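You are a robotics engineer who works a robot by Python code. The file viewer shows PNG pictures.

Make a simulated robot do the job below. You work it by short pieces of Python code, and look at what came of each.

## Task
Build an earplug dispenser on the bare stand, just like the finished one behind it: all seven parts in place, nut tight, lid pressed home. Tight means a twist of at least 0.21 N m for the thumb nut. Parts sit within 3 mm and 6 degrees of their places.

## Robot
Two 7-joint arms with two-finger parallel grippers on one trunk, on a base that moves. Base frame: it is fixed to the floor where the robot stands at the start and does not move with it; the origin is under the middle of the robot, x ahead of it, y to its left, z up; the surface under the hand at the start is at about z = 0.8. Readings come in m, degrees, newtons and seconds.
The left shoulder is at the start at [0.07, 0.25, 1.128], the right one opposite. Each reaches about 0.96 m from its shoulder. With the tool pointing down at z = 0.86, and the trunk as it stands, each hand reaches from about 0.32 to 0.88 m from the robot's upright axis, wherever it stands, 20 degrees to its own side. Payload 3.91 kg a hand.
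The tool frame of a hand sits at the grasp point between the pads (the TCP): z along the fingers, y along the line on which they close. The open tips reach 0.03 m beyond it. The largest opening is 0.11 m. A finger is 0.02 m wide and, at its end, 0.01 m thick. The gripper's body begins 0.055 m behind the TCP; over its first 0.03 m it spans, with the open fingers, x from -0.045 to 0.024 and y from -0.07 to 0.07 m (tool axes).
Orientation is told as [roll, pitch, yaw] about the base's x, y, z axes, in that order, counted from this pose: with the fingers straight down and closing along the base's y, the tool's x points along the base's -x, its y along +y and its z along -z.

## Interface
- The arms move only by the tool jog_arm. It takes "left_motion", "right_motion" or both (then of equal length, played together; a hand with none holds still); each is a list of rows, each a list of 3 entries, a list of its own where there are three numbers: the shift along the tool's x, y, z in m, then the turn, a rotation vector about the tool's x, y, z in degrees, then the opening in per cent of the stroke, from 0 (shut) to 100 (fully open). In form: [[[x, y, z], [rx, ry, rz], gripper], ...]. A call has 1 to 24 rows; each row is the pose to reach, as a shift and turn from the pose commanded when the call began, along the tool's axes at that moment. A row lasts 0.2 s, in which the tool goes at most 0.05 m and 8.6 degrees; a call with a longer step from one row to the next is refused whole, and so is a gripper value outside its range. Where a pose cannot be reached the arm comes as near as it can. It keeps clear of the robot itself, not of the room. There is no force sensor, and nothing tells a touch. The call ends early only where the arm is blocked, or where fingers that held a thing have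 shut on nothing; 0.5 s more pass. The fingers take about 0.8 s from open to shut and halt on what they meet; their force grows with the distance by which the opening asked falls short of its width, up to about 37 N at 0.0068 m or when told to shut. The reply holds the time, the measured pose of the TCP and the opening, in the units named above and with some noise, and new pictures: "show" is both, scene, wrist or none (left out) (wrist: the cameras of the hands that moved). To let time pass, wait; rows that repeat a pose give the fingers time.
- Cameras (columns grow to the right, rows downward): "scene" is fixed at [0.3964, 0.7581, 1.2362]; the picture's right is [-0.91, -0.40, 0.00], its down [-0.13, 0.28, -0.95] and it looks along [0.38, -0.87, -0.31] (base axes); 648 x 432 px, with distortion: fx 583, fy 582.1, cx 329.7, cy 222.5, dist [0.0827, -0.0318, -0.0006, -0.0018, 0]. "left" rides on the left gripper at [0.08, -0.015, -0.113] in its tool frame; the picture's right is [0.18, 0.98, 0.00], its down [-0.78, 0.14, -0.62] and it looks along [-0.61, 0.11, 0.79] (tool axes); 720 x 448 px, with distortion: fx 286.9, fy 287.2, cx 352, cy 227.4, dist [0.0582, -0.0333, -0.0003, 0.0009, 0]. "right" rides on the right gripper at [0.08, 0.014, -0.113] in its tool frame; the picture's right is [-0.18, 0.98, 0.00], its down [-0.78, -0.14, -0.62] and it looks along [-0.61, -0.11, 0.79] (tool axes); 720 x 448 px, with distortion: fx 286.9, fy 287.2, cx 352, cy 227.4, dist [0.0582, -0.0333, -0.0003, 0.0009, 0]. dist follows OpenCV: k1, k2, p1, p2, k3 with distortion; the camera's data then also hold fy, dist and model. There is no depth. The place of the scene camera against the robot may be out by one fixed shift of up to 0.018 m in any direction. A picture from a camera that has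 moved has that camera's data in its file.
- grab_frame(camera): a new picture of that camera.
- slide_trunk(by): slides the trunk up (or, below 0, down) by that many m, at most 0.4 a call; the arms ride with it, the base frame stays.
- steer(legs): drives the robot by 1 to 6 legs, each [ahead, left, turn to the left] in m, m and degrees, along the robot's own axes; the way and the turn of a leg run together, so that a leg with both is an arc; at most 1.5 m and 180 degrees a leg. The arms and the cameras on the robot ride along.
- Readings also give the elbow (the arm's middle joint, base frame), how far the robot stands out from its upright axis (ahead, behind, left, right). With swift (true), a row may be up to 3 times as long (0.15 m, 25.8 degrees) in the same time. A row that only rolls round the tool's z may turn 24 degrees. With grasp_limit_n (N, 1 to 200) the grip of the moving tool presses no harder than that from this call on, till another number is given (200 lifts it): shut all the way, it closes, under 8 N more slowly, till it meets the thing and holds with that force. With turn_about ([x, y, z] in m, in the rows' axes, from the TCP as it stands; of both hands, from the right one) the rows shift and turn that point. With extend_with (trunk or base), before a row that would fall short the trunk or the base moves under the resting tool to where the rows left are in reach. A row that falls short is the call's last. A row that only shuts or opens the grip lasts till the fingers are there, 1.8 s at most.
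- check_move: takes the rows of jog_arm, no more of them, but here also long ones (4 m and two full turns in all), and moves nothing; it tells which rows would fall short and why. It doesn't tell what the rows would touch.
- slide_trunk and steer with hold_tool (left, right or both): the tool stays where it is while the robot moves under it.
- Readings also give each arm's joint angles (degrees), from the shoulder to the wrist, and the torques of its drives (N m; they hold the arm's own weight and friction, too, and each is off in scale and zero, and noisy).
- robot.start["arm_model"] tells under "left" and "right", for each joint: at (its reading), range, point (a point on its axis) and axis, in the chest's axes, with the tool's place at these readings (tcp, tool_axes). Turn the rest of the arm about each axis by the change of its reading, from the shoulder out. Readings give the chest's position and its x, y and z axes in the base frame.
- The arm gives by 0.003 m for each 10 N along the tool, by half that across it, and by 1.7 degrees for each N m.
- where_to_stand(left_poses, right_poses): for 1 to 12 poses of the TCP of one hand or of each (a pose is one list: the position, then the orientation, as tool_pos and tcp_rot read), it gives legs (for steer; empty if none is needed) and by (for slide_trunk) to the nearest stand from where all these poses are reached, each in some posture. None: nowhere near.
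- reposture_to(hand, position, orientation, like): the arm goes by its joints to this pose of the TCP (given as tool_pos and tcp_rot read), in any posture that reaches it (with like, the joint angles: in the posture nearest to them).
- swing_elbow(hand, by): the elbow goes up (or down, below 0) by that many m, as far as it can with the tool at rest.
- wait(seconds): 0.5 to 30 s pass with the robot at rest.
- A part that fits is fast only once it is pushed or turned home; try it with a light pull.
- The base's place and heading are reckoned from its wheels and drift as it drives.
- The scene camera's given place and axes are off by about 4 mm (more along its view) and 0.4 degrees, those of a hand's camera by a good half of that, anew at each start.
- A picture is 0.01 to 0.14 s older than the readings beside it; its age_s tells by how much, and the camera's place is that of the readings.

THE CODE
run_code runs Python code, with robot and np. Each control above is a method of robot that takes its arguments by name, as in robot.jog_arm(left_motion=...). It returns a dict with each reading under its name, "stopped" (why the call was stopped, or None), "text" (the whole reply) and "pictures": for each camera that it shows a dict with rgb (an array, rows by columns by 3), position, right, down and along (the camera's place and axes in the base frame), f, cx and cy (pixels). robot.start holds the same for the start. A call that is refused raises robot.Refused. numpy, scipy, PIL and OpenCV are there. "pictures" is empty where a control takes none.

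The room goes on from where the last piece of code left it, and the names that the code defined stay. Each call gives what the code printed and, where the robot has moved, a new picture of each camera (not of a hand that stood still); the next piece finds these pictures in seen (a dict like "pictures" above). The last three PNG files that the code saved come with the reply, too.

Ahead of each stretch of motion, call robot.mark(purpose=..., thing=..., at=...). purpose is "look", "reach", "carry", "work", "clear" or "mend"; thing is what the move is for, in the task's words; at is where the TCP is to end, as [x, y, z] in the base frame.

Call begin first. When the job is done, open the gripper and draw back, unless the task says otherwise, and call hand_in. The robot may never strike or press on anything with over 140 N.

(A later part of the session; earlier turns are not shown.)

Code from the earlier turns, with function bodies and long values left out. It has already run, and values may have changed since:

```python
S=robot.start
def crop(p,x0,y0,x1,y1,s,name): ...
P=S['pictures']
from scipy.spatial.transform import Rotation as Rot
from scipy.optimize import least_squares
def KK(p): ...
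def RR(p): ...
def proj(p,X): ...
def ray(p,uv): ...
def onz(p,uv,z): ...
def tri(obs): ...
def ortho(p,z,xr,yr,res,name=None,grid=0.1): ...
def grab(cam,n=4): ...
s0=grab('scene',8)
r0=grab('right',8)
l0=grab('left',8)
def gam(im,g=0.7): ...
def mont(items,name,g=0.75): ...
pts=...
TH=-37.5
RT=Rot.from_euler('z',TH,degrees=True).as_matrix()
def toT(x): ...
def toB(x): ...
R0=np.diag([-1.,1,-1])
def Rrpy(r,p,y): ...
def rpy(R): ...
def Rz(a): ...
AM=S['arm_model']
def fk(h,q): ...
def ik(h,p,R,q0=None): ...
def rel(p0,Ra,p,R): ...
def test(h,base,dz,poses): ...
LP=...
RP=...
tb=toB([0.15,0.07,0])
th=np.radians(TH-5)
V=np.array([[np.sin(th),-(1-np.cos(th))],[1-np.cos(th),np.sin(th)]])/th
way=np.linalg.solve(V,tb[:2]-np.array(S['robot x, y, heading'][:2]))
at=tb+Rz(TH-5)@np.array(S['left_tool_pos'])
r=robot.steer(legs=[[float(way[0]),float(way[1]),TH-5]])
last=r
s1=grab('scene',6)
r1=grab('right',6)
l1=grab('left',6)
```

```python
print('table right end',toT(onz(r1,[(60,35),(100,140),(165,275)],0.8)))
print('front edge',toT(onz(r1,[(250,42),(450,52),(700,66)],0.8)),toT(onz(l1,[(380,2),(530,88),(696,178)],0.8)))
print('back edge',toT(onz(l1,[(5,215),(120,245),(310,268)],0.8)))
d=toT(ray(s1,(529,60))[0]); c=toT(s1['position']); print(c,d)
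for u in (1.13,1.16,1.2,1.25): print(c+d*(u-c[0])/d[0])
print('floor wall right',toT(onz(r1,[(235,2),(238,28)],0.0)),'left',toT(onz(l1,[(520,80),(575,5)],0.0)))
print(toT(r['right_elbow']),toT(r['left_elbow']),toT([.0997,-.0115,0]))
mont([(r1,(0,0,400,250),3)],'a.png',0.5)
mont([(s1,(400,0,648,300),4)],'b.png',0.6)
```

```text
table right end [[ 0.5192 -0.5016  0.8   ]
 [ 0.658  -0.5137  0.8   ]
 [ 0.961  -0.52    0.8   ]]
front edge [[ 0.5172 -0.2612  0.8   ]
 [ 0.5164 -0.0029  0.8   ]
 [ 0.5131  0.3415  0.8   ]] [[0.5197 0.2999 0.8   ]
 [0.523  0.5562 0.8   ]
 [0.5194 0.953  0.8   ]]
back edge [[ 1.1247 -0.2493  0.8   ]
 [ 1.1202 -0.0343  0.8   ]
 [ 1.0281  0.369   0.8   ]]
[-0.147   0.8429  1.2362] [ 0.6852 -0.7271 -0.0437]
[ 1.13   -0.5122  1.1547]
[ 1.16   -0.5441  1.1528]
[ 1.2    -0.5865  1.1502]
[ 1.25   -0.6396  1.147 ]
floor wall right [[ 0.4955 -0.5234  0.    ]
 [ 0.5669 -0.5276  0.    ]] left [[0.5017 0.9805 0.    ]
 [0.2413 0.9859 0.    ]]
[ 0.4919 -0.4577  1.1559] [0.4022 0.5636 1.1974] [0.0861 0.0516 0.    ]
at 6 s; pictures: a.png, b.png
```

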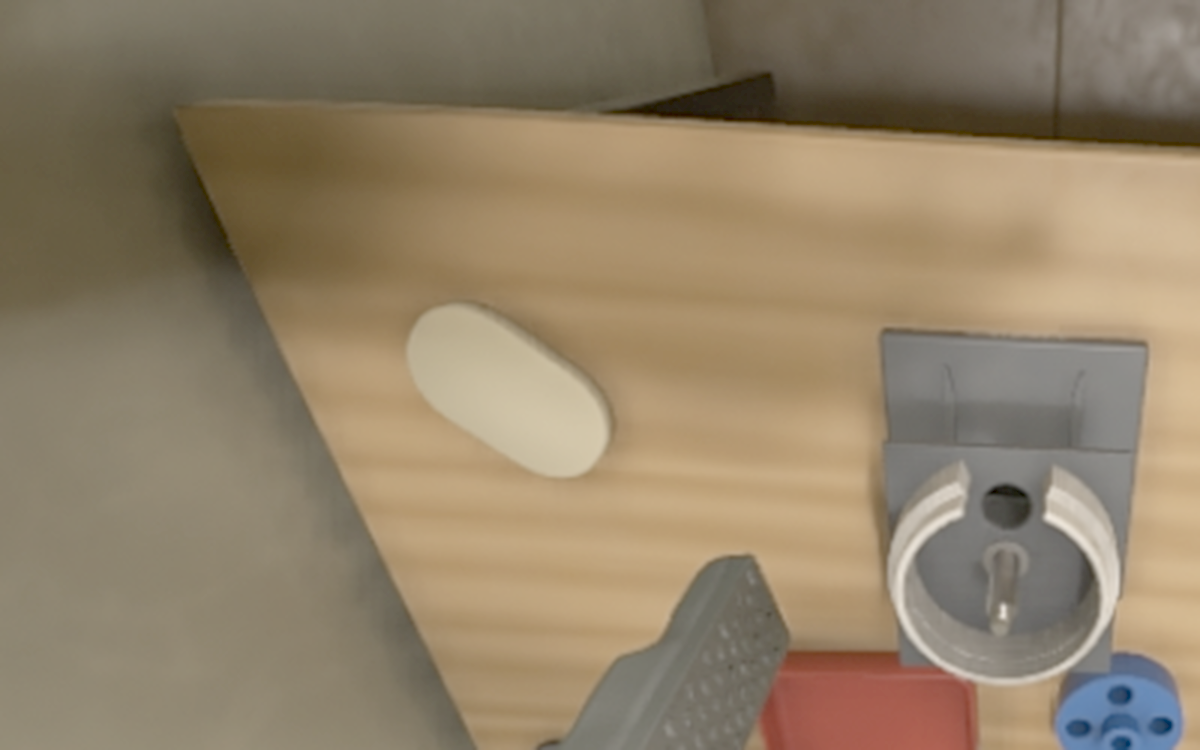

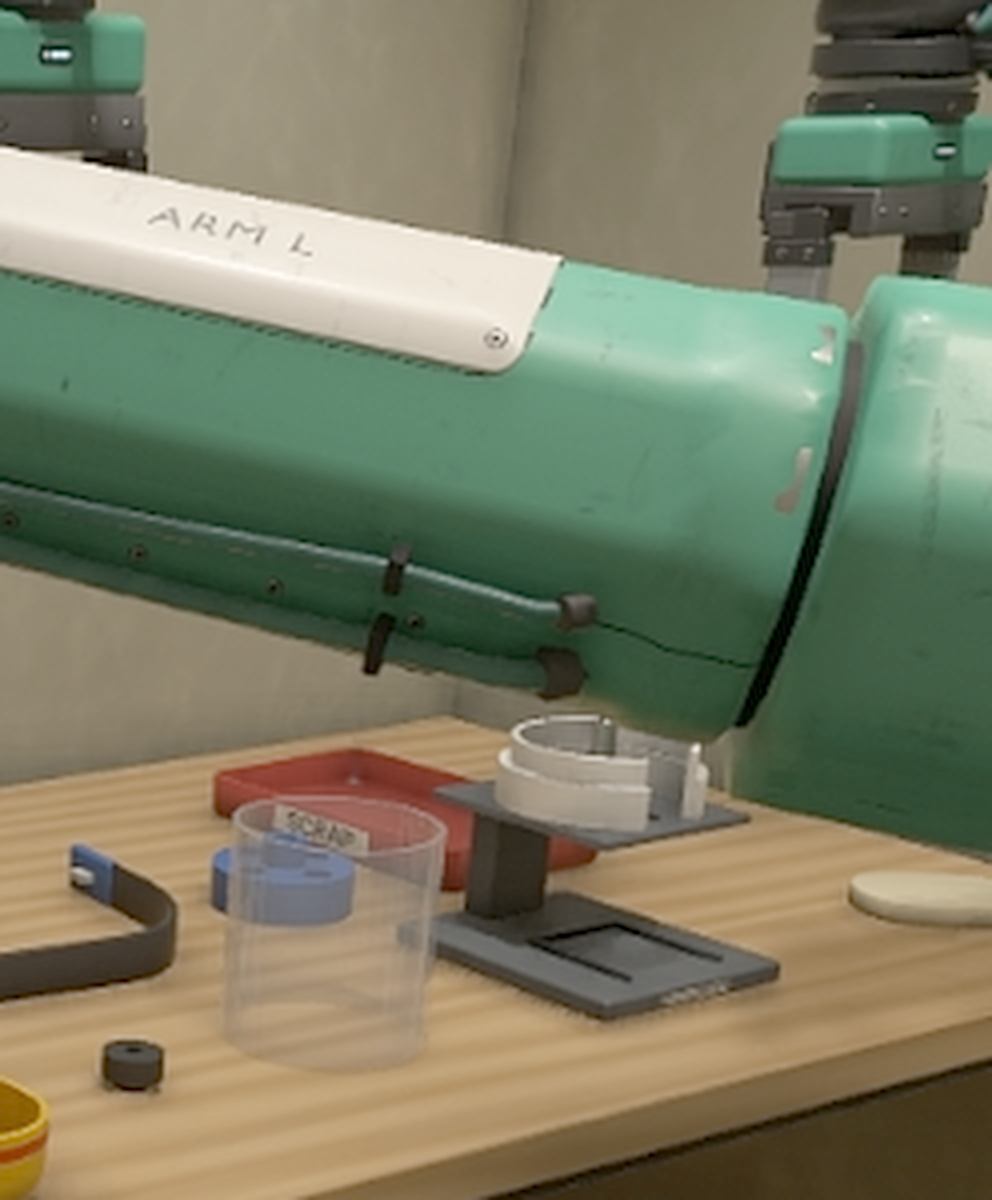

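```python
def cp(x,y,x0=0,y0=0,s=1): return ((x+.5)/s-.5+x0,(y+.5)/s-.5+y0)
ob={'bFR':((148,51.7),cp(882,331,0,0,3)),'bFL':((249,101.4),cp(1147,345,0,0,3)),'dFR':(cp(160,52,95,80,7),cp(884,442,0,0,3)),'dFL':(cp(850,368,95,80,7),cp(1135,451,0,0,3)),'dBL':(cp(738,870,95,80,7),cp(1108,672,0,0,3)),'tip':(cp(295,625,95,80,7),cp(1001,627,0,0,3)),'ringR':(cp(272,315,95,80,7),cp(964,516,0,0,3)),'ringL':(cp(500,412,95,80,7),cp(1044,520,0,0,3))}
for k,(a,b) in ob.items():
    X,e=tri([(r0,a),(r1,b)]); print(k,toT(X),e)
CAMT={'left':dict(p=np.array([0.08,-0.015,-0.113])),'right':dict(p=np.array([0.08,0.014,-0.113]))}
for h in CAMT:
  for rd,pic in ((S,P[h]),(r,{'left':l1,'right':r1}[h])):
    Rt=Rrpy(*rd[h+'_tcp_rot']); print(h,Rt.T@(pic['position']-np.array(rd[h+'_tool_pos'])),(RR(pic)@Rt).ravel())
  CAMT[h]['R']=RR(pic)@Rt
def vcam(h,p,R):
    c=dict(P[h]); c['position']=np.asarray(p)+R@CAMT[h]['p']; M=CAMT[h]['R']@R.T; c['right'],c['down'],c['along']=M; return c
def chest(rd): return toT(rd['chest position']), RT.T@np.array(rd['chest axes']).T
cpos,cR=chest(r)
q0=np.array(r['right_joint angles'])
print('fk check',cpos+cR@fk('right',q0)[0],toT(r['right_tool_pos']),cpos+cR@fk('right',q0)[2][3])
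for pT,o in [((0.65,-0.35,0.97),(0,-55,5)),((0.64,-0.34,0.97),(0,-50,15)),((0.63,-0.33,0.97),(0,-50,20))]:
    R=Rrpy(*o); c=vcam('right',pT,R)
    print(c['position'],proj(c,[(.675,-.158,.93),(.675,-.158,1.05),(.63,-.158,.81),(.635,-.125,1.02),(.715,-.19,1.02)]).round().tolist())
    for qi in ([40,25,-10,125,0,90,-90],[45,35,-25,125,-30,90,-90]):
        q,e=ik('right',cR.T@(np.array(pT)-cpos),cR.T@R,np.array(qi,float)); print(q.round(),e,cpos+cR@fk('right',q)[2][3],cpos+cR@fk('right',q)[2][5])
```

```text
bFR [ 0.5881 -0.2082  0.8261] [array([0.1, 1.4]), array([-0.4, -1.1])]
bFL [ 0.5897 -0.0854  0.821 ] [array([-0.1,  1.4]), array([-0.3, -1.4])]
dFR [ 0.6076 -0.1967  0.9052] [array([0.1, 1.6]), array([-0.4, -1.3])]
dFL [ 0.6067 -0.0952  0.9071] [array([-0. ,  0.7]), array([-0.1, -0.6])]
dBL [ 0.7226 -0.0962  0.9018] [array([-0.1,  0.6]), array([-0.1, -0.6])]
tip [ 0.6569 -0.1466  0.9613] [array([-0.1,  1.6]), array([-0.3, -1.4])]
ringR [ 0.6205 -0.1619  0.9409] [array([0. , 1.6]), array([-0.3, -1.3])]
ringL [ 0.6207 -0.1313  0.9408] [array([-0. ,  1.5]), array([-0.3, -1.4])]
left [ 0.0817 -0.0144 -0.1148] [ 0.1782  0.984  -0.0011 -0.7747  0.1396 -0.6167 -0.6066  0.1108  0.7872]
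left [ 0.0812 -0.0141 -0.1163] [ 0.1786  0.9839  0.0012 -0.7762  0.1416 -0.6144 -0.6047  0.1088  0.789 ]
right [ 0.0825  0.0143 -0.1127] [-0.1772  0.9842 -0.0007 -0.7761 -0.1402 -0.6148 -0.6051 -0.1084  0.7887]
right [ 0.0829  0.0127 -0.1131] [-0.1765  0.9843 -0.0004 -0.7747 -0.1392 -0.6168 -0.6072 -0.1086  0.7871]
fk check [ 0.5469 -0.1283  1.1299] [ 0.5515 -0.1273  1.1277] [ 0.4913 -0.4559  1.1554]
[ 0.5109 -0.3481  0.9693] [[692.0, 91.0], [711.0, 306.0], [-10000.0, -10000.0], [-10000.0, -10000.0], [594.0, 253.0]]
[ -16.   45.   38.  133. -134.   75. -164.] 0.0001556419085431185 [ 0.2162 -0.4715  0.8601] [ 0.4949 -0.3636  1.079 ]
[  55.  109.  -72.  133. -147.   34. -110.] 0.0003233237077265215 [ 0.2094 -0.5683  1.1967] [ 0.4949 -0.3635  1.079 ]
[ 0.5031 -0.3622  0.9814] [[596.0, 131.0], [627.0, 305.0], [621.0, -91.0], [733.0, 255.0], [531.0, 264.0]]
[ -17.   48.   40.  131. -121.   77. -172.] 0.0001679772008169464 [ 0.217  -0.4873  0.8788] [ 0.4994 -0.3777  1.0922]
[ -17.   48.   40.  131. -121.   77. -172.] 0.00019222321236916963 [ 0.217  -0.4873  0.8788] [ 0.4994 -0.3777  1.0922]
[ 0.4955 -0.364   0.9814] [[548.0, 145.0], [574.0, 302.0], [577.0, -61.0], [666.0, 257.0], [493.0, 265.0]]
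[ -29.   55.   45.  132. -115.   68. -172.] 0.0003401313304800669 [ 0.1924 -0.5203  0.9276] [ 0.4932 -0.3798  1.0922]
[ -29.   55.   45.  132. -115.   68. -172.] 0.0004016114839016276 [ 0.1924 -0.5203  0.9276] [ 0.4932 -0.3798  1.0922]
at 6 s; pictures: none, as the robot has not moved
```

```python
print(P['left']['position'],l0['position'],P['left']['along'],l0['along'])
print(seen['left']['position'],l1['position'],seen['right']['position'],r1['position'])
def ike(h,p,R,q0,el,w=5):
    m=AM[h]; rg=np.array(m['range']); q0=np.clip(q0,rg[:,0]+1,rg[:,1]-1)
    def f(q):
        a,b,ps,_=fk(h,q); return np.r_[(a-p)*1000,Rot.from_matrix(b@R.T).as_rotvec()*300,(ps[3]-el)*w]
    s=least_squares(f,q0,bounds=(rg[:,0],rg[:,1]),xtol=1e-12,ftol=1e-12); return s.x,np.linalg.norm(s.fun[:6])
for pT,o in [((0.63,-0.32,0.97),(0,-45,15)),((0.62,-0.31,0.97),(0,-45,20))]:
    R=Rrpy(*o); c=vcam('right',pT,R)
    print(c['position'],proj(c,[(.675,-.158,.93),(.675,-.158,1.05),(.63,-.158,.81),(.635,-.125,1.02),(.715,-.19,1.02)]).round().tolist())
    for qi in ([20,25,10,130,-150,90,-170],[20,25,10,130,20,-90,0]):
        q,e=ike('right',cR.T@(np.array(pT)-cpos),cR.T@R,np.array(qi,float),cR.T@(np.array([.3,-.38,.8])-cpos),30); print(q.round(),e,cpos+cR@fk('right',q)[2][3],cpos+cR@fk('right',q)[2][5])
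        for t in np.linspace(0,1,9):
            a,b,ps,_=fk('right',q0+(q-q0)*t); print('   ',cpos+cR@a,cpos+cR@ps[3],cpos+cR@ps[5])
```

```text
[0.4836 0.1069 1.2816] [0.4836 0.1069 1.2816] [ 0.6053  0.1108 -0.7883] [ 0.6053  0.1108 -0.7883]
[ 0.5829 -0.1133  1.2829] [ 0.5829 -0.1133  1.2829] [ 0.2903 -0.3909  1.2411] [ 0.2903 -0.3909  1.2411]
[ 0.4946 -0.3418  0.9933] [[557.0, 150.0], [596.0, 320.0], [573.0, -58.0], [698.0, 269.0], [504.0, 279.0]]
[  -7.   44.   36.  133. -124.   91. -172.] 0.2949420289646688 [ 0.2532 -0.4568  0.848 ] [ 0.5003 -0.3545  1.1045]
    [ 0.5469 -0.1283  1.1299] [ 0.4913 -0.4559  1.1554] [ 0.5464 -0.1285  1.3199]
    [ 0.5626 -0.1083  1.1124] [ 0.5006 -0.4471  1.1098] [ 0.5508 -0.1333  1.3004]
    [ 0.5787 -0.0962  1.0966] [ 0.4991 -0.4409  1.0602] [ 0.556  -0.1468  1.2783]
    [ 0.5961 -0.0952  1.0812] [ 0.4857 -0.4375  1.0096] [ 0.5607 -0.1682  1.253 ]
    [ 0.6145 -0.1081  1.0643] [ 0.4601 -0.4369  0.961 ] [ 0.5628 -0.197   1.224 ]
    [ 0.6316 -0.1371  1.0439] [ 0.4226 -0.439   0.9175] [ 0.5599 -0.2317  1.1923]
    [ 0.6433 -0.183   1.0196] [ 0.3741 -0.4434  0.8824] [ 0.5495 -0.2709  1.1595]
    [ 0.6443 -0.2449  0.9934] [ 0.3168 -0.4496  0.8584] [ 0.5298 -0.3127  1.129 ]
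    [ 0.63   -0.3198  0.9701] [ 0.2532 -0.4568  0.848 ] [ 0.5003 -0.3545  1.1045]
[   4.   32.   37.  133.   49. -104.   -2.] 0.006483444373203262 [ 0.2964 -0.3798  0.7958] [ 0.5001 -0.3547  1.1043]
    [ 0.5469 -0.1283  1.1299] [ 0.4913 -0.4559  1.1554] [ 0.5464 -0.1285  1.3199]
    [ 0.4955 -0.0241  1.1571] [ 0.508  -0.4392  1.1144] [ 0.5452 -0.1263  1.3094]
    [0.459  0.0259 1.2451] [ 0.5149 -0.4241  1.0663] [ 0.5468 -0.1349  1.2957]
    [0.4793 0.0083 1.3462] [ 0.5102 -0.4111  1.0138] [ 0.5505 -0.1538  1.2774]
    [ 0.5587 -0.0609  1.3989] [ 0.4926 -0.4006  0.9598] [ 0.5544 -0.1823  1.2528]
    [ 0.6584 -0.1497  1.3652] [ 0.4617 -0.3924  0.9076] [ 0.5553 -0.2188  1.2213]
    [ 0.7234 -0.2287  1.2517] [ 0.4177 -0.3865  0.8607] [ 0.549  -0.2614  1.1839]
    [ 0.7155 -0.2841  1.1021] [ 0.362  -0.3825  0.8224] [ 0.5316 -0.3076  1.1433]
    [ 0.63 -0.32  0.97] [ 0.2964 -0.3798  0.7958] [ 0.5001 -0.3547  1.1043]
[ 0.487  -0.3435  0.9933] [[515.0, 164.0], [548.0, 318.0], [532.0, -25.0], [634.0, 272.0], [469.0, 281.0]]
[ -14.   49.   38.  134. -118.   84. -172.] 0.5316502998711804 [ 0.231  -0.4864  0.8785] [ 0.4938 -0.3555  1.1046]
    [ 0.5469 -0.1283  1.1299] [ 0.4913 -0.4559  1.1554] [ 0.5464 -0.1285  1.3199]
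    [ 0.5605 -0.1092  1.1083] [ 0.4973 -0.4504  1.1069] [ 0.5526 -0.1367  1.2961]
    [ 0.5746 -0.0984  1.0888] [ 0.4915 -0.4479  1.0563] [ 0.5585 -0.1528  1.2702]
    [ 0.5898 -0.0986  1.0703] [ 0.4735 -0.4484  1.0064] [ 0.5626 -0.1763  1.2416]
    [ 0.6058 -0.1122  1.0511] [ 0.4432 -0.4519  0.9607] [ 0.563  -0.206   1.2107]
    [ 0.6204 -0.1406  1.0301] [ 0.4017 -0.4581  0.9223] [ 0.5574 -0.2406  1.1788]
    [ 0.6302 -0.1842  1.0075] [ 0.3507 -0.4664  0.8942] [ 0.5443 -0.2785  1.1483]
    [ 0.631  -0.2417  0.986 ] [ 0.2928 -0.4761  0.879 ] [ 0.5228 -0.3176  1.1225]
    [ 0.62   -0.3097  0.9701] [ 0.231  -0.4864  0.8785] [ 0.4938 -0.3555  1.1046]
[   4.   31.   38.  134.   53. -104.   -5.] 0.012612061664630133 [ 0.2925 -0.3783  0.7939] [ 0.4937 -0.3559  1.1043]
    [ 0.5469 -0.1283  1.1299] [ 0.4913 -0.4559  1.1554] [ 0.5464 -0.1285  1.3199]
    [ 0.4931 -0.0238  1.1578] [ 0.5083 -0.4389  1.1141] [ 0.5445 -0.1261  1.3094]
    [0.455  0.0251 1.2472] [ 0.5152 -0.4236  1.0656] [ 0.5454 -0.1348  1.2958]
    [0.4754 0.006  1.3489] [ 0.5103 -0.4104  1.0126] [ 0.5485 -0.1541  1.2774]
    [ 0.556  -0.0634  1.4003] [ 0.4923 -0.3997  0.9581] [ 0.5519 -0.183   1.2527]
    [ 0.656  -0.1498  1.3639] [ 0.4607 -0.3914  0.9055] [ 0.5521 -0.2199  1.2211]
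    [ 0.7193 -0.2245  1.2485] [ 0.416  -0.3853  0.8584] [ 0.5449 -0.2628  1.1835]
    [ 0.7083 -0.2759  1.0995] [ 0.3592 -0.3812  0.8201] [ 0.5264 -0.3091  1.1429]
    [ 0.62 -0.31  0.97] [ 0.2925 -0.3783  0.7939] [ 0.4937 -0.3559  1.1043]
at 6 s; pictures: none, as the robot has not moved
```

```python
def Rdir(az,el,roll):
    return Rrpy(0,-90-el,az)@Rz(roll)
for cam,o,qi in [((0.51,-0.36,0.99),(10,8,180),[0,25,20,120,-90,20,-80]),((0.51,-0.36,0.99),(5,8,180),[0,25,20,120,-90,20,-80]),((0.50,-0.35,0.99),(15,-45,25),[20,25,10,130,-150,90,-170]),((0.50,-0.35,0.99),(15,-45,-25),[20,25,10,130,-150,90,-170])]:
    R=Rdir(*o); pT=np.array(cam)-R@CAMT['right']['p']; c=vcam('right',pT,R)
    print(pT,proj(c,[(.675,-.158,.93),(.675,-.158,1.05),(.63,-.158,.81),(.635,-.125,1.02),(.715,-.19,1.02),(.59,-.158,.81)]).round().tolist())
    q,e=ike('right',cR.T@(np.array(pT)-cpos),cR.T@R,np.array(qi,float),cR.T@(np.array([.2,-.36,.78])-cpos),30); print(q.round(),e)
    for t in np.linspace(0,1,9):
        a,b,ps,_=fk('right',q0+(q-q0)*t); print('   ',cpos+cR@a,cpos+cR@ps[3],cpos+cR@ps[5])
```

```text
[ 0.6287 -0.3248  0.9265] [[148.0, 195.0], [43.0, 0.0], [181.0, 351.0], [-31.0, 81.0], [162.0, 45.0], [142.0, 401.0]]
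[ -25.   17.   34.  128. -108.   18.  -39.] 0.115531837352941
    [ 0.5469 -0.1283  1.1299] [ 0.4913 -0.4559  1.1554] [ 0.5464 -0.1285  1.3199]
    [ 0.5559 -0.0588  1.1046] [ 0.5148 -0.43    1.0976] [ 0.5591 -0.1142  1.2863]
    [ 0.5623 -0.0025  1.0934] [ 0.5185 -0.4065  1.0274] [ 0.5718 -0.1132  1.2475]
    [0.5766 0.0301 1.0935] [ 0.4987 -0.3866  0.9521] [ 0.5837 -0.126   1.2015]
    [0.605  0.0297 1.0935] [ 0.4539 -0.3708  0.8801] [ 0.5907 -0.1522  1.1463]
    [ 0.6432 -0.0095  1.0786] [ 0.3857 -0.3587  0.8199] [ 0.5867 -0.1908  1.0821]
    [ 0.6742 -0.0876  1.0398] [ 0.2983 -0.3496  0.7793] [ 0.564  -0.24    1.0133]
    [ 0.6752 -0.1976  0.9821] [ 0.1983 -0.3418  0.7644] [ 0.5167 -0.297   0.9485]
    [ 0.6288 -0.3248  0.9266] [ 0.0943 -0.3335  0.7787] [ 0.4435 -0.3576  0.9002]
[ 0.6313 -0.3353  0.9265] [[113.0, 207.0], [-1.0, 10.0], [155.0, 371.0], [-10000.0, -10000.0], [123.0, 51.0], [114.0, 427.0]]
[ -26.   18.   33.  128. -126.   15.  -22.] 0.1150697260078601
    [ 0.5469 -0.1283  1.1299] [ 0.4913 -0.4559  1.1554] [ 0.5464 -0.1285  1.3199]
    [ 0.5632 -0.0582  1.1038] [ 0.5146 -0.4302  1.0975] [ 0.5591 -0.1139  1.2854]
    [ 0.577  -0.0013  1.0921] [ 0.5182 -0.4069  1.0273] [ 0.5716 -0.1126  1.246 ]
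    [0.5978 0.0304 1.0909] [ 0.4982 -0.3873  0.9521] [ 0.5829 -0.1248  1.1995]
    [0.6304 0.0268 1.0887] [ 0.4533 -0.3717  0.8802] [ 0.5895 -0.1502  1.1443]
    [ 0.6686 -0.0175  1.071 ] [ 0.385  -0.3599  0.8203] [ 0.585  -0.1878  1.0805]
    [ 0.6945 -0.1007  1.0306] [ 0.2977 -0.351   0.7799] [ 0.5624 -0.236   1.0123]
    [ 0.6864 -0.2126  0.9752] [ 0.1978 -0.3435  0.7652] [ 0.5158 -0.2919  0.9482]
    [ 0.6314 -0.3353  0.9266] [ 0.0939 -0.3354  0.7797] [ 0.444  -0.3517  0.9002]
[ 0.6347 -0.362   0.9572] [[671.0, 26.0], [786.0, 216.0], [-10000.0, -10000.0], [-10000.0, -10000.0], [659.0, 206.0], [-10000.0, -10000.0]]
[  -0.   34.   42.  128. -128.   99. -162.] 0.10577376525136362
    [ 0.5469 -0.1283  1.1299] [ 0.4913 -0.4559  1.1554] [ 0.5464 -0.1285  1.3199]
    [ 0.5651 -0.1046  1.1223] [ 0.5067 -0.4406  1.1125] [ 0.5494 -0.13    1.31  ]
    [ 0.5842 -0.09    1.1158] [ 0.5116 -0.4273  1.0629] [ 0.5553 -0.1426  1.296 ]
    [ 0.6055 -0.0886  1.1081] [ 0.5042 -0.4164  1.0093] [ 0.563  -0.1661  1.2762]
    [ 0.6287 -0.1045  1.0956] [ 0.4835 -0.4081  0.9551] [ 0.5698 -0.1998  1.2491]
    [ 0.6506 -0.1401  1.0746] [ 0.449  -0.4025  0.9037] [ 0.5719 -0.242   1.2143]
    [ 0.6648 -0.1963  1.0427] [ 0.4013 -0.3993  0.8588] [ 0.5643 -0.2908  1.1734]
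    [ 0.6625 -0.2717  1.0014] [ 0.3419 -0.398   0.824 ] [ 0.5429 -0.3435  1.1305]
    [ 0.6346 -0.362   0.9571] [ 0.2732 -0.3978  0.8022] [ 0.5048 -0.3968  1.0915]
[ 0.6253 -0.2946  0.9655] [[479.0, 218.0], [461.0, 367.0], [550.0, 57.0], [544.0, 347.0], [403.0, 312.0], [615.0, 21.0]]
[ -49.   71.   52.  136. -121.   60. -172.] 1.0556942178713478
    [ 0.5469 -0.1283  1.1299] [ 0.4913 -0.4559  1.1554] [ 0.5464 -0.1285  1.3199]
    [ 0.5635 -0.1171  1.0913] [ 0.4817 -0.4646  1.0944] [ 0.5607 -0.1525  1.2779]
    [ 0.5798 -0.1182  1.057 ] [ 0.4554 -0.4772  1.0423] [ 0.5681 -0.1819  1.2357]
    [ 0.5954 -0.1326  1.0263] [ 0.4165 -0.4927  1.0036] [ 0.5675 -0.214   1.1957]
    [ 0.6087 -0.1593  0.9994] [ 0.3702 -0.5095  0.9812] [ 0.5591 -0.2462  1.1609]
    [ 0.618  -0.1948  0.9781] [ 0.3221 -0.5265  0.9758] [ 0.5448 -0.2759  1.1336]
    [ 0.6228 -0.2336  0.9649] [ 0.2775 -0.5421  0.9864] [ 0.5274 -0.3005  1.115 ]
    [ 0.6245 -0.2689  0.961 ] [ 0.2411 -0.5552  1.0102] [ 0.51   -0.3184  1.1044]
    [ 0.6252 -0.2939  0.9654] [ 0.216  -0.5651  1.043 ] [ 0.4953 -0.3284  1.0997]
at 6 s; pictures: none, as the robot has not moved
```

```python
Robs=Rdir(16,10,180); pobs=np.array((0.51,-0.37,0.995))-Robs@CAMT['right']['p']
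pT=pobs+[0,0,0.08]
q,e=ike('right',cR.T@(pT-cpos),cR.T@Robs,np.array([0,25,20,120,-90,20,-80],float),cR.T@(np.array([.2,-.36,.78])-cpos),30); print(q.round(),e)
a0=cpos+cR@fk('right',q0)[0]; dev=0; ev=0; low=9
for t in np.linspace(0,1,21):
    a,b,ps,_=fk('right',q0+(q-q0)*t); a=cpos+cR@a; s=np.clip((a-a0)@(pT-a0)/np.sum((pT-a0)**2),0,1); dev=max(dev,np.linalg.norm(a-a0-s*(pT-a0)))
    el=cpos+cR@ps[3]; ev=min(ev,el[1]); low=min(low,a[2])
    if round(t*20)%2==0: print(a,el,cpos+cR@ps[5])
print(dev,ev,low)
def mark(purpose,thing,pT): robot.mark(purpose=purpose,thing=thing,at=[float(a) for a in toB(pT)])
if dev<0.19 and ev>-0.457 and low>1.0 and q[3]<140:
    mark('clear','the right arm, tucked in clear of the side wall, hand beside the stand',pT)
    r=robot.reposture_to(hand='right',position=[float(a) for a in toB(pT)],orientation=[float(a) for a in rpy(RT@Robs)],like=[float(a) for a in q]); last=r
    print(r['text']); print(toT(r['right_elbow']))
```

```text
[ -17.   20.   43.  133. -108.   33.  -30.] 0.06898902238734202
[ 0.5469 -0.1283  1.1299] [ 0.4913 -0.4559  1.1554] [ 0.5464 -0.1285  1.3199]
[ 0.5524 -0.0781  1.1158] [ 0.5106 -0.4363  1.114 ] [ 0.5495 -0.119   1.3014]
[ 0.5556 -0.035   1.1099] [ 0.5195 -0.418   1.0647] [ 0.5541 -0.1187  1.2805]
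[ 0.5609 -0.0038  1.1119] [ 0.5162 -0.4014  1.0102] [ 0.56   -0.1276  1.256 ]
[0.5724 0.0109 1.1187] [ 0.4993 -0.3871  0.9538] [ 0.5662 -0.1454  1.2266]
[0.592  0.0055 1.1249] [ 0.4683 -0.3751  0.899 ] [ 0.5703 -0.1712  1.1912]
[ 0.6176 -0.0223  1.1239] [ 0.4237 -0.3653  0.8496] [ 0.569  -0.2041  1.15  ]
[ 0.643  -0.0726  1.1109] [ 0.3667 -0.3574  0.809 ] [ 0.5587 -0.2427  1.1045]
[ 0.659  -0.1431  1.0847] [ 0.2994 -0.3509  0.7803] [ 0.5358 -0.2853  1.058 ]
[ 0.6557 -0.2288  1.0499] [ 0.2248 -0.3452  0.7662] [ 0.4985 -0.3298  1.0156]
[ 0.6265 -0.322   1.0159] [ 0.1465 -0.3392  0.7684] [ 0.4466 -0.3736  0.983 ]
0.14360311840186035 -0.45590767489992057 1.0158931665888962
Traceback (most recent call last):
  File "code11", line 14, in <module>
    r=robot.reposture_to(hand='right',position=[float(a) for a in toB(pT)],orientation=[float(a) for a in rpy(RT@Robs)],like=[float(a) for a in q]); last=r
Refused: it found no way there; nothing moved
at 6 s; pictures: scene
```

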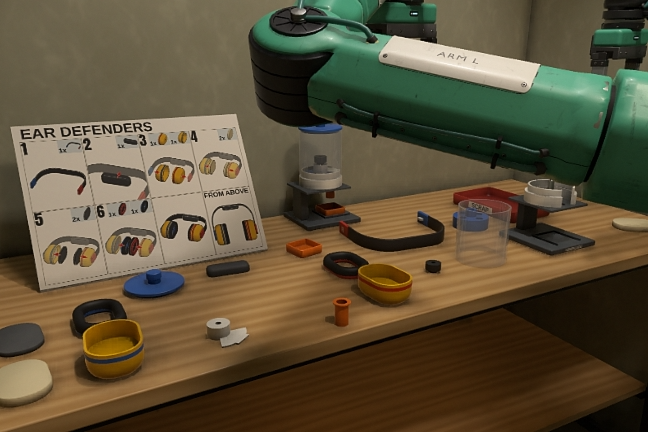

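```python
bx=np.array(last['robot x, y, heading']); d=Rz(bx[2]).T@(toB([0.15,0.115,0])-[bx[0],bx[1],0])
mark('reach','the dispenser parts and the bare stand',toT(last['left_tool_pos'])+[0.064,0.063,0])
r=robot.steer(legs=[[float(d[0]),float(d[1]),0]]); last=r
print(r['text']); print(toT(r['right_elbow']))
s2=grab('scene',4); r2=grab('right',6); l2=grab('left',6)
```

```text
t: 7.6
left_tool_pos: [0.7516, -0.1227, 1.1684]
left_tcp_rot: [0.1, 0.1, -24.6]
left_finger_gap: 0.1101
left_joint angles: [100.1, 28.6, -68.6, 93.5, -78.6, 115.3, -110.9]
left_joint torques: [25.51, 2.07, 8.39, -1.99, -0.1, 0.17, -0.16]
left_elbow: [0.7542, 0.214, 1.2005]
right_tool_pos: [0.4478, -0.4264, 1.1292]
right_tcp_rot: [0.1, 0.2, -24.7]
right_finger_gap: 0.1102
right_joint angles: [94.8, 60.1, -60.8, 125.1, -67.3, 115.2, -109.3]
right_joint torques: [15.3, -0.16, 7.36, -4.21, -0.12, 0.12, -0.11]
right_elbow: [0.1988, -0.6484, 1.1557]
trunk travel left (down, up): [-0.563, 0.377]
robot x, y, heading: [0.1862, 0.0029, -24.6]
stands out: [0.616, 0.29, 0.506, 0.669]
chest position: [0.191, 0.0014, 1.1278]
chest axes: [[0.9092, -0.4163, -0.0033], [0.4163, 0.9092, 0.0009], [0.0026, -0.0022, 1.0]]
[ 0.5524 -0.3934  1.1557]
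at 8 s; pictures: scene, right, left
```

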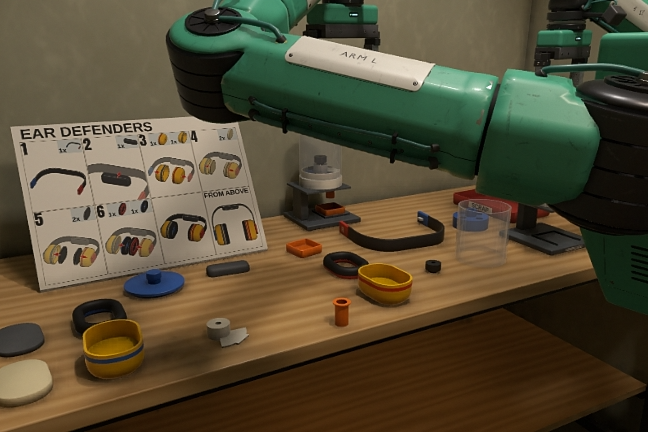

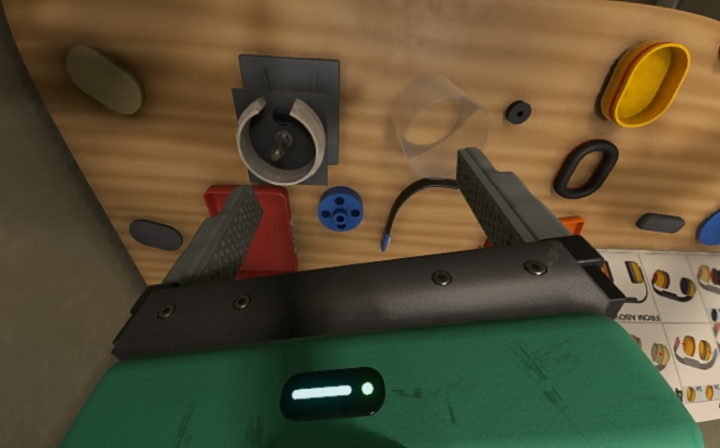

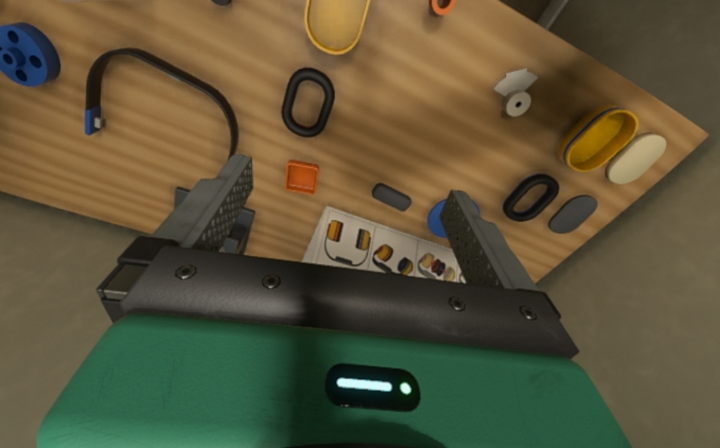

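```python
cpos,cR=chest(last); q0=np.array(last['right_joint angles'])
def simpath(h,q0,q,n=10):
    for t in np.linspace(0,1,n+1):
        a,b,ps,_=fk(h,q0+(q-q0)*t); print('  ',cpos+cR@a,cpos+cR@ps[3],cpos+cR@ps[5])
for el in ([.2,-.36,.78],[.3,-.3,.75]):
    q,e=ike('right',cR.T@(pT-cpos),cR.T@Robs,np.array([0,25,20,120,-90,20,-80],float),cR.T@(np.array(el)-cpos),30); print(q.round(),e)
    simpath('right',q0,q)
pc=np.array(last['right_tool_pos']);Rc=Rrpy(*last['right_tcp_rot'])
print(robot.check_move(right_motion=[rel(pc,Rc,toB([0.66,-0.1,1.12]),RT@Rdir(60,-30,90))+[100],rel(pc,Rc,toB(pT),RT@Robs)+[100]])['text'])
print(robot.where_to_stand(right_poses=[list(map(float,toB(pT)))+list(map(float,rpy(RT@Robs)))])['text'])
```

```text
[-29.  19.  56. 132. -82.  34. -45.] 0.10865491773820624
   [ 0.6085 -0.0654  1.1304] [ 0.5534 -0.3928  1.1558] [ 0.6082 -0.0654  1.3204]
   [ 0.6064 -0.0152  1.1164] [ 0.5723 -0.3733  1.1098] [ 0.6127 -0.0586  1.3013]
   [0.6026 0.0254 1.1114] [ 0.5789 -0.3556  1.0554] [ 0.6191 -0.0628  1.2789]
   [0.6026 0.0518 1.1147] [ 0.5708 -0.3404  0.996 ] [ 0.6268 -0.0779  1.2514]
   [0.6112 0.0595 1.122 ] [ 0.5466 -0.328   0.9359] [ 0.6338 -0.1033  1.2174]
   [0.6295 0.0455 1.1268] [ 0.5062 -0.3184  0.8797] [ 0.6363 -0.1379  1.176 ]
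   [0.654  0.0082 1.1221] [ 0.4505 -0.3114  0.832 ] [ 0.6294 -0.1801  1.1287]
   [ 0.6761 -0.052   1.1039] [ 0.3817 -0.3064  0.7969] [ 0.6087 -0.2279  1.0791]
   [ 0.6847 -0.1317  1.0738] [ 0.3033 -0.3026  0.7781] [ 0.571  -0.2784  1.0332]
   [ 0.6698 -0.2248  1.0401] [ 0.2195 -0.2988  0.7782] [ 0.5159 -0.3283  0.9987]
   [ 0.6265 -0.322   1.0159] [ 0.1354 -0.2938  0.7986] [ 0.4467 -0.3737  0.983 ]
[-12.   9.  63. 132. -91.  55. -43.] 0.15554958481999986
   [ 0.6085 -0.0654  1.1304] [ 0.5534 -0.3928  1.1558] [ 0.6082 -0.0654  1.3204]
   [ 0.6075 -0.0164  1.1287] [ 0.5771 -0.368   1.1166] [ 0.6053 -0.056   1.3145]
   [0.6045 0.0229 1.1337] [ 0.5904 -0.3439  1.0677] [ 0.6062 -0.0596  1.3048]
   [0.6046 0.0477 1.145 ] [ 0.5908 -0.3212  1.012 ] [ 0.6113 -0.076   1.2891]
   [0.6122 0.0538 1.1588] [ 0.5767 -0.3003  0.9532] [ 0.6189 -0.1039  1.2645]
   [0.6293 0.0385 1.1687] [ 0.5476 -0.2815  0.8949] [ 0.625  -0.1415  1.2291]
   [0.653  0.0007 1.1672] [ 0.5035 -0.2647  0.8412] [ 0.624  -0.1864  1.1828]
   [ 0.6758 -0.0588  1.1488] [ 0.4459 -0.2496  0.796 ] [ 0.6095 -0.2356  1.1282]
   [ 0.6864 -0.1366  1.1126] [ 0.3768 -0.2357  0.7628] [ 0.5763 -0.2858  1.0711]
   [ 0.6728 -0.2271  1.0642] [ 0.2995 -0.2221  0.7446] [ 0.5216 -0.3332  1.0196]
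   [ 0.6265 -0.3221  1.0159] [ 0.2179 -0.208   0.7432] [ 0.4467 -0.3737  0.983 ]
every row is in reach
legs: []
by: 0.0
at 8 s; pictures: scene
```

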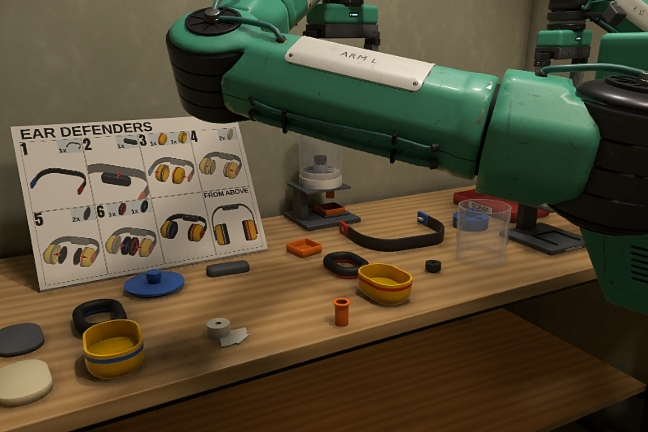

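```python
cands=[]
for el in ([.13,-.33,.8],[.11,-.35,.84],[.1,-.37,.87],[.08,-.39,.9]):
    q,e=ike('right',cR.T@(pT-cpos),cR.T@Robs,np.array([-30,25,50,130,-80,30,-50],float),cR.T@(np.array(el)-cpos),30)
    E=np.array([cpos+cR@fk('right',q0+(q-q0)*t)[2][3] for t in np.linspace(0,1,41)])
    A=np.array([cpos+cR@fk('right',q0+(q-q0)*t)[0] for t in np.linspace(0,1,41)])
    print(q.round(),e,E[-1],'edge',np.hypot(E[:,0]-.518,E[:,2]-.8).min(),'wall',E[:,1].min(),'tcp over stand',A[np.argmin(abs(A[:,1]+.158))],A[:,2].min()); cands.append(q)
```

```text
[-33.  22.  55. 132. -80.  30. -46.] 0.020306935236457158 [ 0.1226 -0.3109  0.8144] edge 0.07194019573930172 wall -0.392780504828132 tcp over stand [ 0.6821 -0.1545  1.0588] 1.0158473409591888
[-39.  25.  54. 132. -74.  23. -50.] 0.012001770770219296 [ 0.1041 -0.3405  0.8454] edge 0.08231106665746529 wall -0.392780504828132 tcp over stand [ 0.6784 -0.1561  1.049 ] 1.0158428643462558
[-44.  29.  54. 132. -66.  17. -56.] 0.011203562277405665 [ 0.0929 -0.3632  0.8729] edge 0.09136267147051481 wall -0.392780504828132 tcp over stand [ 0.6738 -0.1578  1.0437] 1.015841809721485
[-49.  32.  53. 132. -51.  12. -69.] 0.0017901071975108273 [ 0.0848 -0.3857  0.9039] edge 0.0998643178368892 wall -0.392780504828132 tcp over stand [ 0.6656 -0.1598  1.044 ] 1.0158381728838977
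at 8 s; pictures: none, as the robot has not moved
```

```python
cpos=cpos+[0,0,0.10]
pT=pobs+[0,0,0.08]
q,e=ike('right',cR.T@(pT-cpos),cR.T@Robs,np.array([-30,25,50,130,-80,30,-50],float),cR.T@(np.array([.13,-.31,.88])-cpos),30)
E=np.array([cpos+cR@fk('right',q0+(q-q0)*t)[2][3] for t in np.linspace(0,1,41)])
A=np.array([cpos+cR@fk('right',q0+(q-q0)*t)[0] for t in np.linspace(0,1,41)])
print(q.round(),e,E[-1],'edge',np.hypot(E[:,0]-.518,E[:,2]-.8).min(),'wall',E[:,1].min(),'tcp over stand',A[np.argmin(abs(A[:,1]+.158))],A[:,2].min())
if np.hypot(E[:,0]-.518,E[:,2]-.8).min()>0.13 and A[:,2].min()>1.0:
    mark('clear','the right arm, tucked in clear of the side wall, hand beside the stand',pT)
    r=robot.slide_trunk(by=0.10); last=r; print(r['text'])
    r=robot.reposture_to(hand='right',position=[float(a) for a in toB(pT)],orientation=[float(a) for a in rpy(RT@Robs)],like=[float(a) for a in q]); last=r
    print(r['text']); print(toT(r['right_elbow']))
```

```text
[-35.  16.  47. 124. -59.  29. -78.] 0.053300447198175054 [ 0.0976 -0.2755  0.9067] edge 0.14290387826410436 wall -0.392780504828132 tcp over stand [ 0.6879 -0.1591  1.0899] 1.0158477997576332
t: 9.4
left_tool_pos: [0.7542, -0.1233, 1.2668]
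left_tcp_rot: [0.1, 0.1, -24.6]
left_finger_gap: 0.1101
left_joint angles: [99.6, 28.7, -68.4, 93.8, -79.0, 115.2, -110.8]
left_joint torques: [26.98, 0.03, 9.83, -1.46, 0.12, 0.26, -0.18]
left_elbow: [0.7491, 0.2153, 1.2979]
right_tool_pos: [0.4497, -0.4257, 1.2274]
right_tcp_rot: [0.1, 0.3, -24.7]
right_finger_gap: 0.1102
right_joint angles: [94.0, 60.2, -60.4, 125.4, -67.8, 115.0, -109.3]
right_joint torques: [15.18, -0.95, 7.67, -4.31, 0.1, 0.21, 0.03]
right_elbow: [0.2005, -0.6494, 1.2526]
trunk travel left (down, up): [-0.663, 0.277]
robot x, y, heading: [0.186, 0.0029, -24.6]
stands out: [0.617, 0.29, 0.506, 0.669]
chest position: [0.1926, 0.0009, 1.2304]
chest axes: [[0.9092, -0.4163, -0.0039], [0.4163, 0.9092, 0.0008], [0.0032, -0.0023, 1.0]]
Traceback (most recent call last):
  File "code15", line 11, in <module>
    r=robot.reposture_to(hand='right',position=[float(a) for a in toB(pT)],orientation=[float(a) for a in rpy(RT@Robs)],like=[float(a) for a in q]); last=r
Refused: it found no way there; nothing moved
at 9 s; pictures: scene, right, left
```

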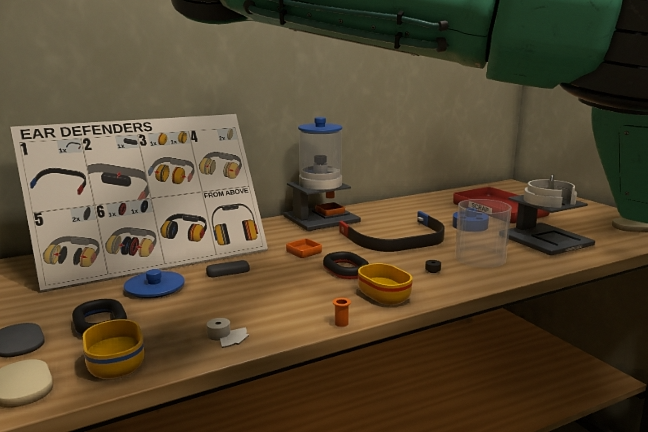

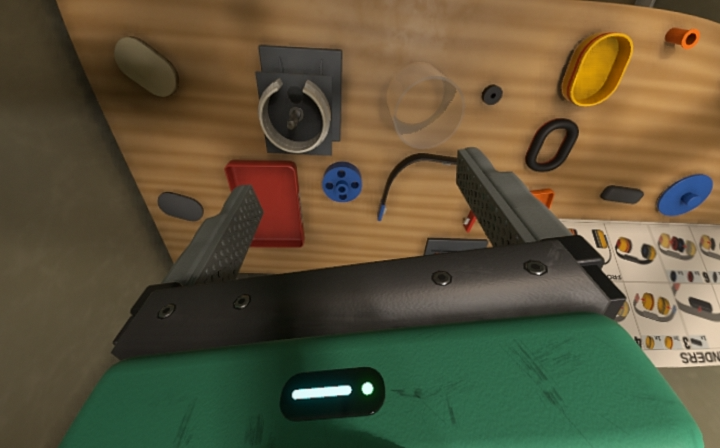

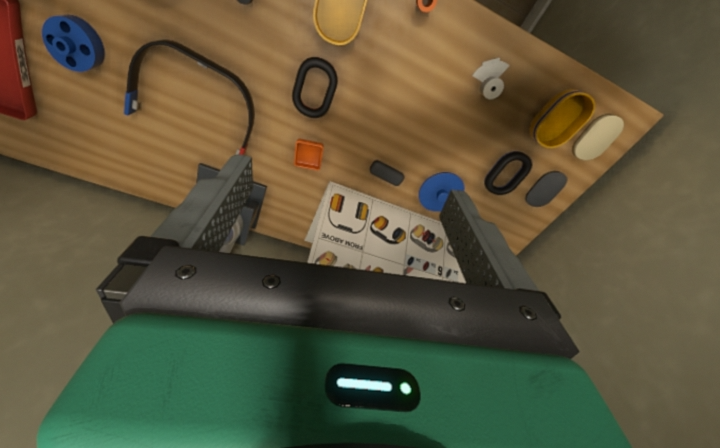

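```python
s3=grab('scene',8); r3=grab('right',6); l3=grab('left',6)
cpos,cR=chest(last); q0=np.array(last['right_joint angles'])
bc=np.array([cpos[0],cpos[1],0]); turn=-24
for dz in (0.08,0.14):
  for el in ([.06,-.31,.88],[.02,-.33,.92]):
    pT2=bc+Rz(-turn)@(pobs+[0,0,dz]-bc); R2=Rz(-turn)@Robs
    q2,e=ike('right',cR.T@(pT2-cpos),cR.T@R2,np.array([-30,25,30,130,-80,30,-50],float),cR.T@(bc+Rz(-turn)@(np.array(el)-bc)-cpos),30)
    E=np.array([cpos+cR@fk('right',q0+(q2-q0)*t)[2][3] for t in np.linspace(0,1,41)])
    print(pT2,q2.round(),E[-1],bc+Rz(turn)@(E[-1]-bc),'edge',np.hypot(E[:,0]-.518,E[:,2]-.8).min())
simpath('right',q0,q2)
simpath('right',q0,q)
mont([(s3,(440,165,610,275),7)],'a.png')
```

```text
[ 0.7644 -0.0911  1.0158] [ -9.  28.  10. 117. -77.  24. -66.] [ 0.2774 -0.3059  0.8814] [ 0.0942 -0.3202  0.8814] edge 0.1517516953107772
[ 0.7644 -0.0911  1.0158] [-11.  34.   7. 117. -68.  17. -72.] [ 0.2831 -0.3414  0.9039] [ 0.085  -0.3549  0.9039] edge 0.16836846948091294
[ 0.7644 -0.0911  1.0758] [ -6.  29.  13. 122. -94.  27. -45.] [ 0.3006 -0.3076  0.8834] [ 0.1147 -0.3311  0.8834] edge 0.15200905084036728
[ 0.7644 -0.0911  1.0758] [ -7.  36.  10. 122. -91.  20. -44.] [ 0.3028 -0.3447  0.9076] [ 0.1016 -0.366   0.9076] edge 0.17029067204013054
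   [ 0.6103 -0.0647  1.2294] [ 0.5548 -0.3927  1.2554] [ 0.6099 -0.065   1.4194]
   [ 0.6185 -0.0196  1.2074] [ 0.5669 -0.3809  1.2182] [ 0.6247 -0.0594  1.3931]
   [0.6253 0.0211 1.1919] [ 0.5716 -0.3704  1.1767] [ 0.6385 -0.0579  1.3642]
   [0.6335 0.0546 1.1826] [ 0.5679 -0.3615  1.1324] [ 0.651  -0.0608  1.3325]
   [0.6457 0.0782 1.1777] [ 0.5552 -0.3543  1.0873] [ 0.6615 -0.0684  1.2976]
   [0.6634 0.0891 1.1743] [ 0.5332 -0.3489  1.0432] [ 0.6693 -0.0806  1.2596]
   [0.6864 0.0852 1.1686] [ 0.502  -0.3453  1.0023] [ 0.673  -0.0976  1.2185]
   [0.7127 0.0651 1.1572] [ 0.4622 -0.3434  0.9665] [ 0.6713 -0.1195  1.175 ]
   [0.7382 0.0284 1.1378] [ 0.4148 -0.3428  0.9377] [ 0.6629 -0.1459  1.13  ]
   [ 0.7573 -0.0244  1.1099] [ 0.3611 -0.3434  0.9176] [ 0.6464 -0.1767  1.0852]
   [ 0.7643 -0.0911  1.0758] [ 0.3028 -0.3447  0.9076] [ 0.621  -0.2115  1.0428]
   [ 0.6103 -0.0647  1.2294] [ 0.5548 -0.3927  1.2554] [ 0.6099 -0.065   1.4194]
   [ 0.6045 -0.011   1.2102] [ 0.5747 -0.3712  1.2068] [ 0.6226 -0.0551  1.3941]
   [0.5964 0.0331 1.2009] [ 0.5809 -0.3516  1.1488] [ 0.6362 -0.0552  1.3643]
   [0.593  0.063  1.2009] [ 0.5705 -0.3345  1.0859] [ 0.6499 -0.0658  1.3284]
   [0.6004 0.0745 1.2055] [ 0.5422 -0.3204  1.0229] [ 0.6615 -0.087   1.2848]
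   [0.6206 0.0642 1.2063] [ 0.4962 -0.3092  0.9651] [ 0.6669 -0.1182  1.2329]
   [0.6498 0.0299 1.1948] [ 0.4339 -0.3006  0.9178] [ 0.661  -0.1586  1.1739]
   [ 0.6782 -0.029   1.1653] [ 0.3584 -0.294   0.8856] [ 0.6385 -0.207   1.112 ]
   [ 0.6919 -0.1107  1.1189] [ 0.2738 -0.2884  0.8721] [ 0.5955 -0.261   1.054 ]
   [ 0.6779 -0.2108  1.0645] [ 0.1854 -0.2825  0.8797] [ 0.531  -0.3177  1.0086]
   [ 0.628  -0.3215  1.0183] [ 0.099  -0.275   0.9094] [ 0.4481 -0.3732  0.9854]
at 9 s; pictures: a.png
```

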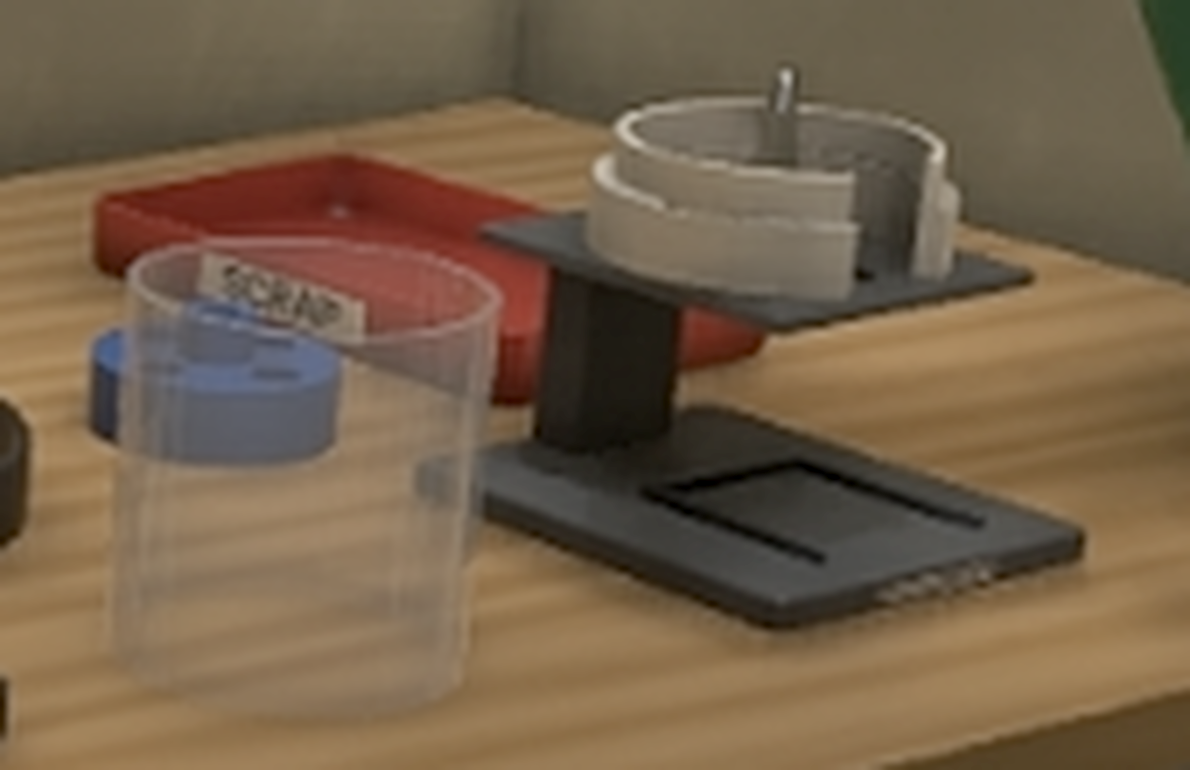

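```python
pT2=bc+Rz(-turn)@(pobs+[0,0,0.16]-bc); R2=Rz(-turn)@Robs
q2,e=ike('right',cR.T@(pT2-cpos),cR.T@R2,np.array([-30,25,30,130,-80,30,-50],float),cR.T@(bc+Rz(-turn)@(np.array([.06,-.31,.88])-bc)-cpos),30)
print(q2.round())
mark('clear','the right arm, tucked in clear of the side wall',pT2)
r=robot.reposture_to(hand='right',position=[float(a) for a in toB(pT2)],orientation=[float(a) for a in rpy(RT@R2)],like=[float(a) for a in q2]); last=r
print(r['text']); print(toT(r['right_elbow']))
```

```text
[ -4.  30.  14. 124. -98.  29. -39.]
Traceback (most recent call last):
  File "code17", line 6, in <module>
    r=robot.reposture_to(hand='right',position=[float(a) for a in toB(pT2)],orientation=[float(a) for a in rpy(RT@R2)],like=[float(a) for a in q2]); last=r
Refused: it found no way there; nothing moved
at 9 s; pictures: scene
```

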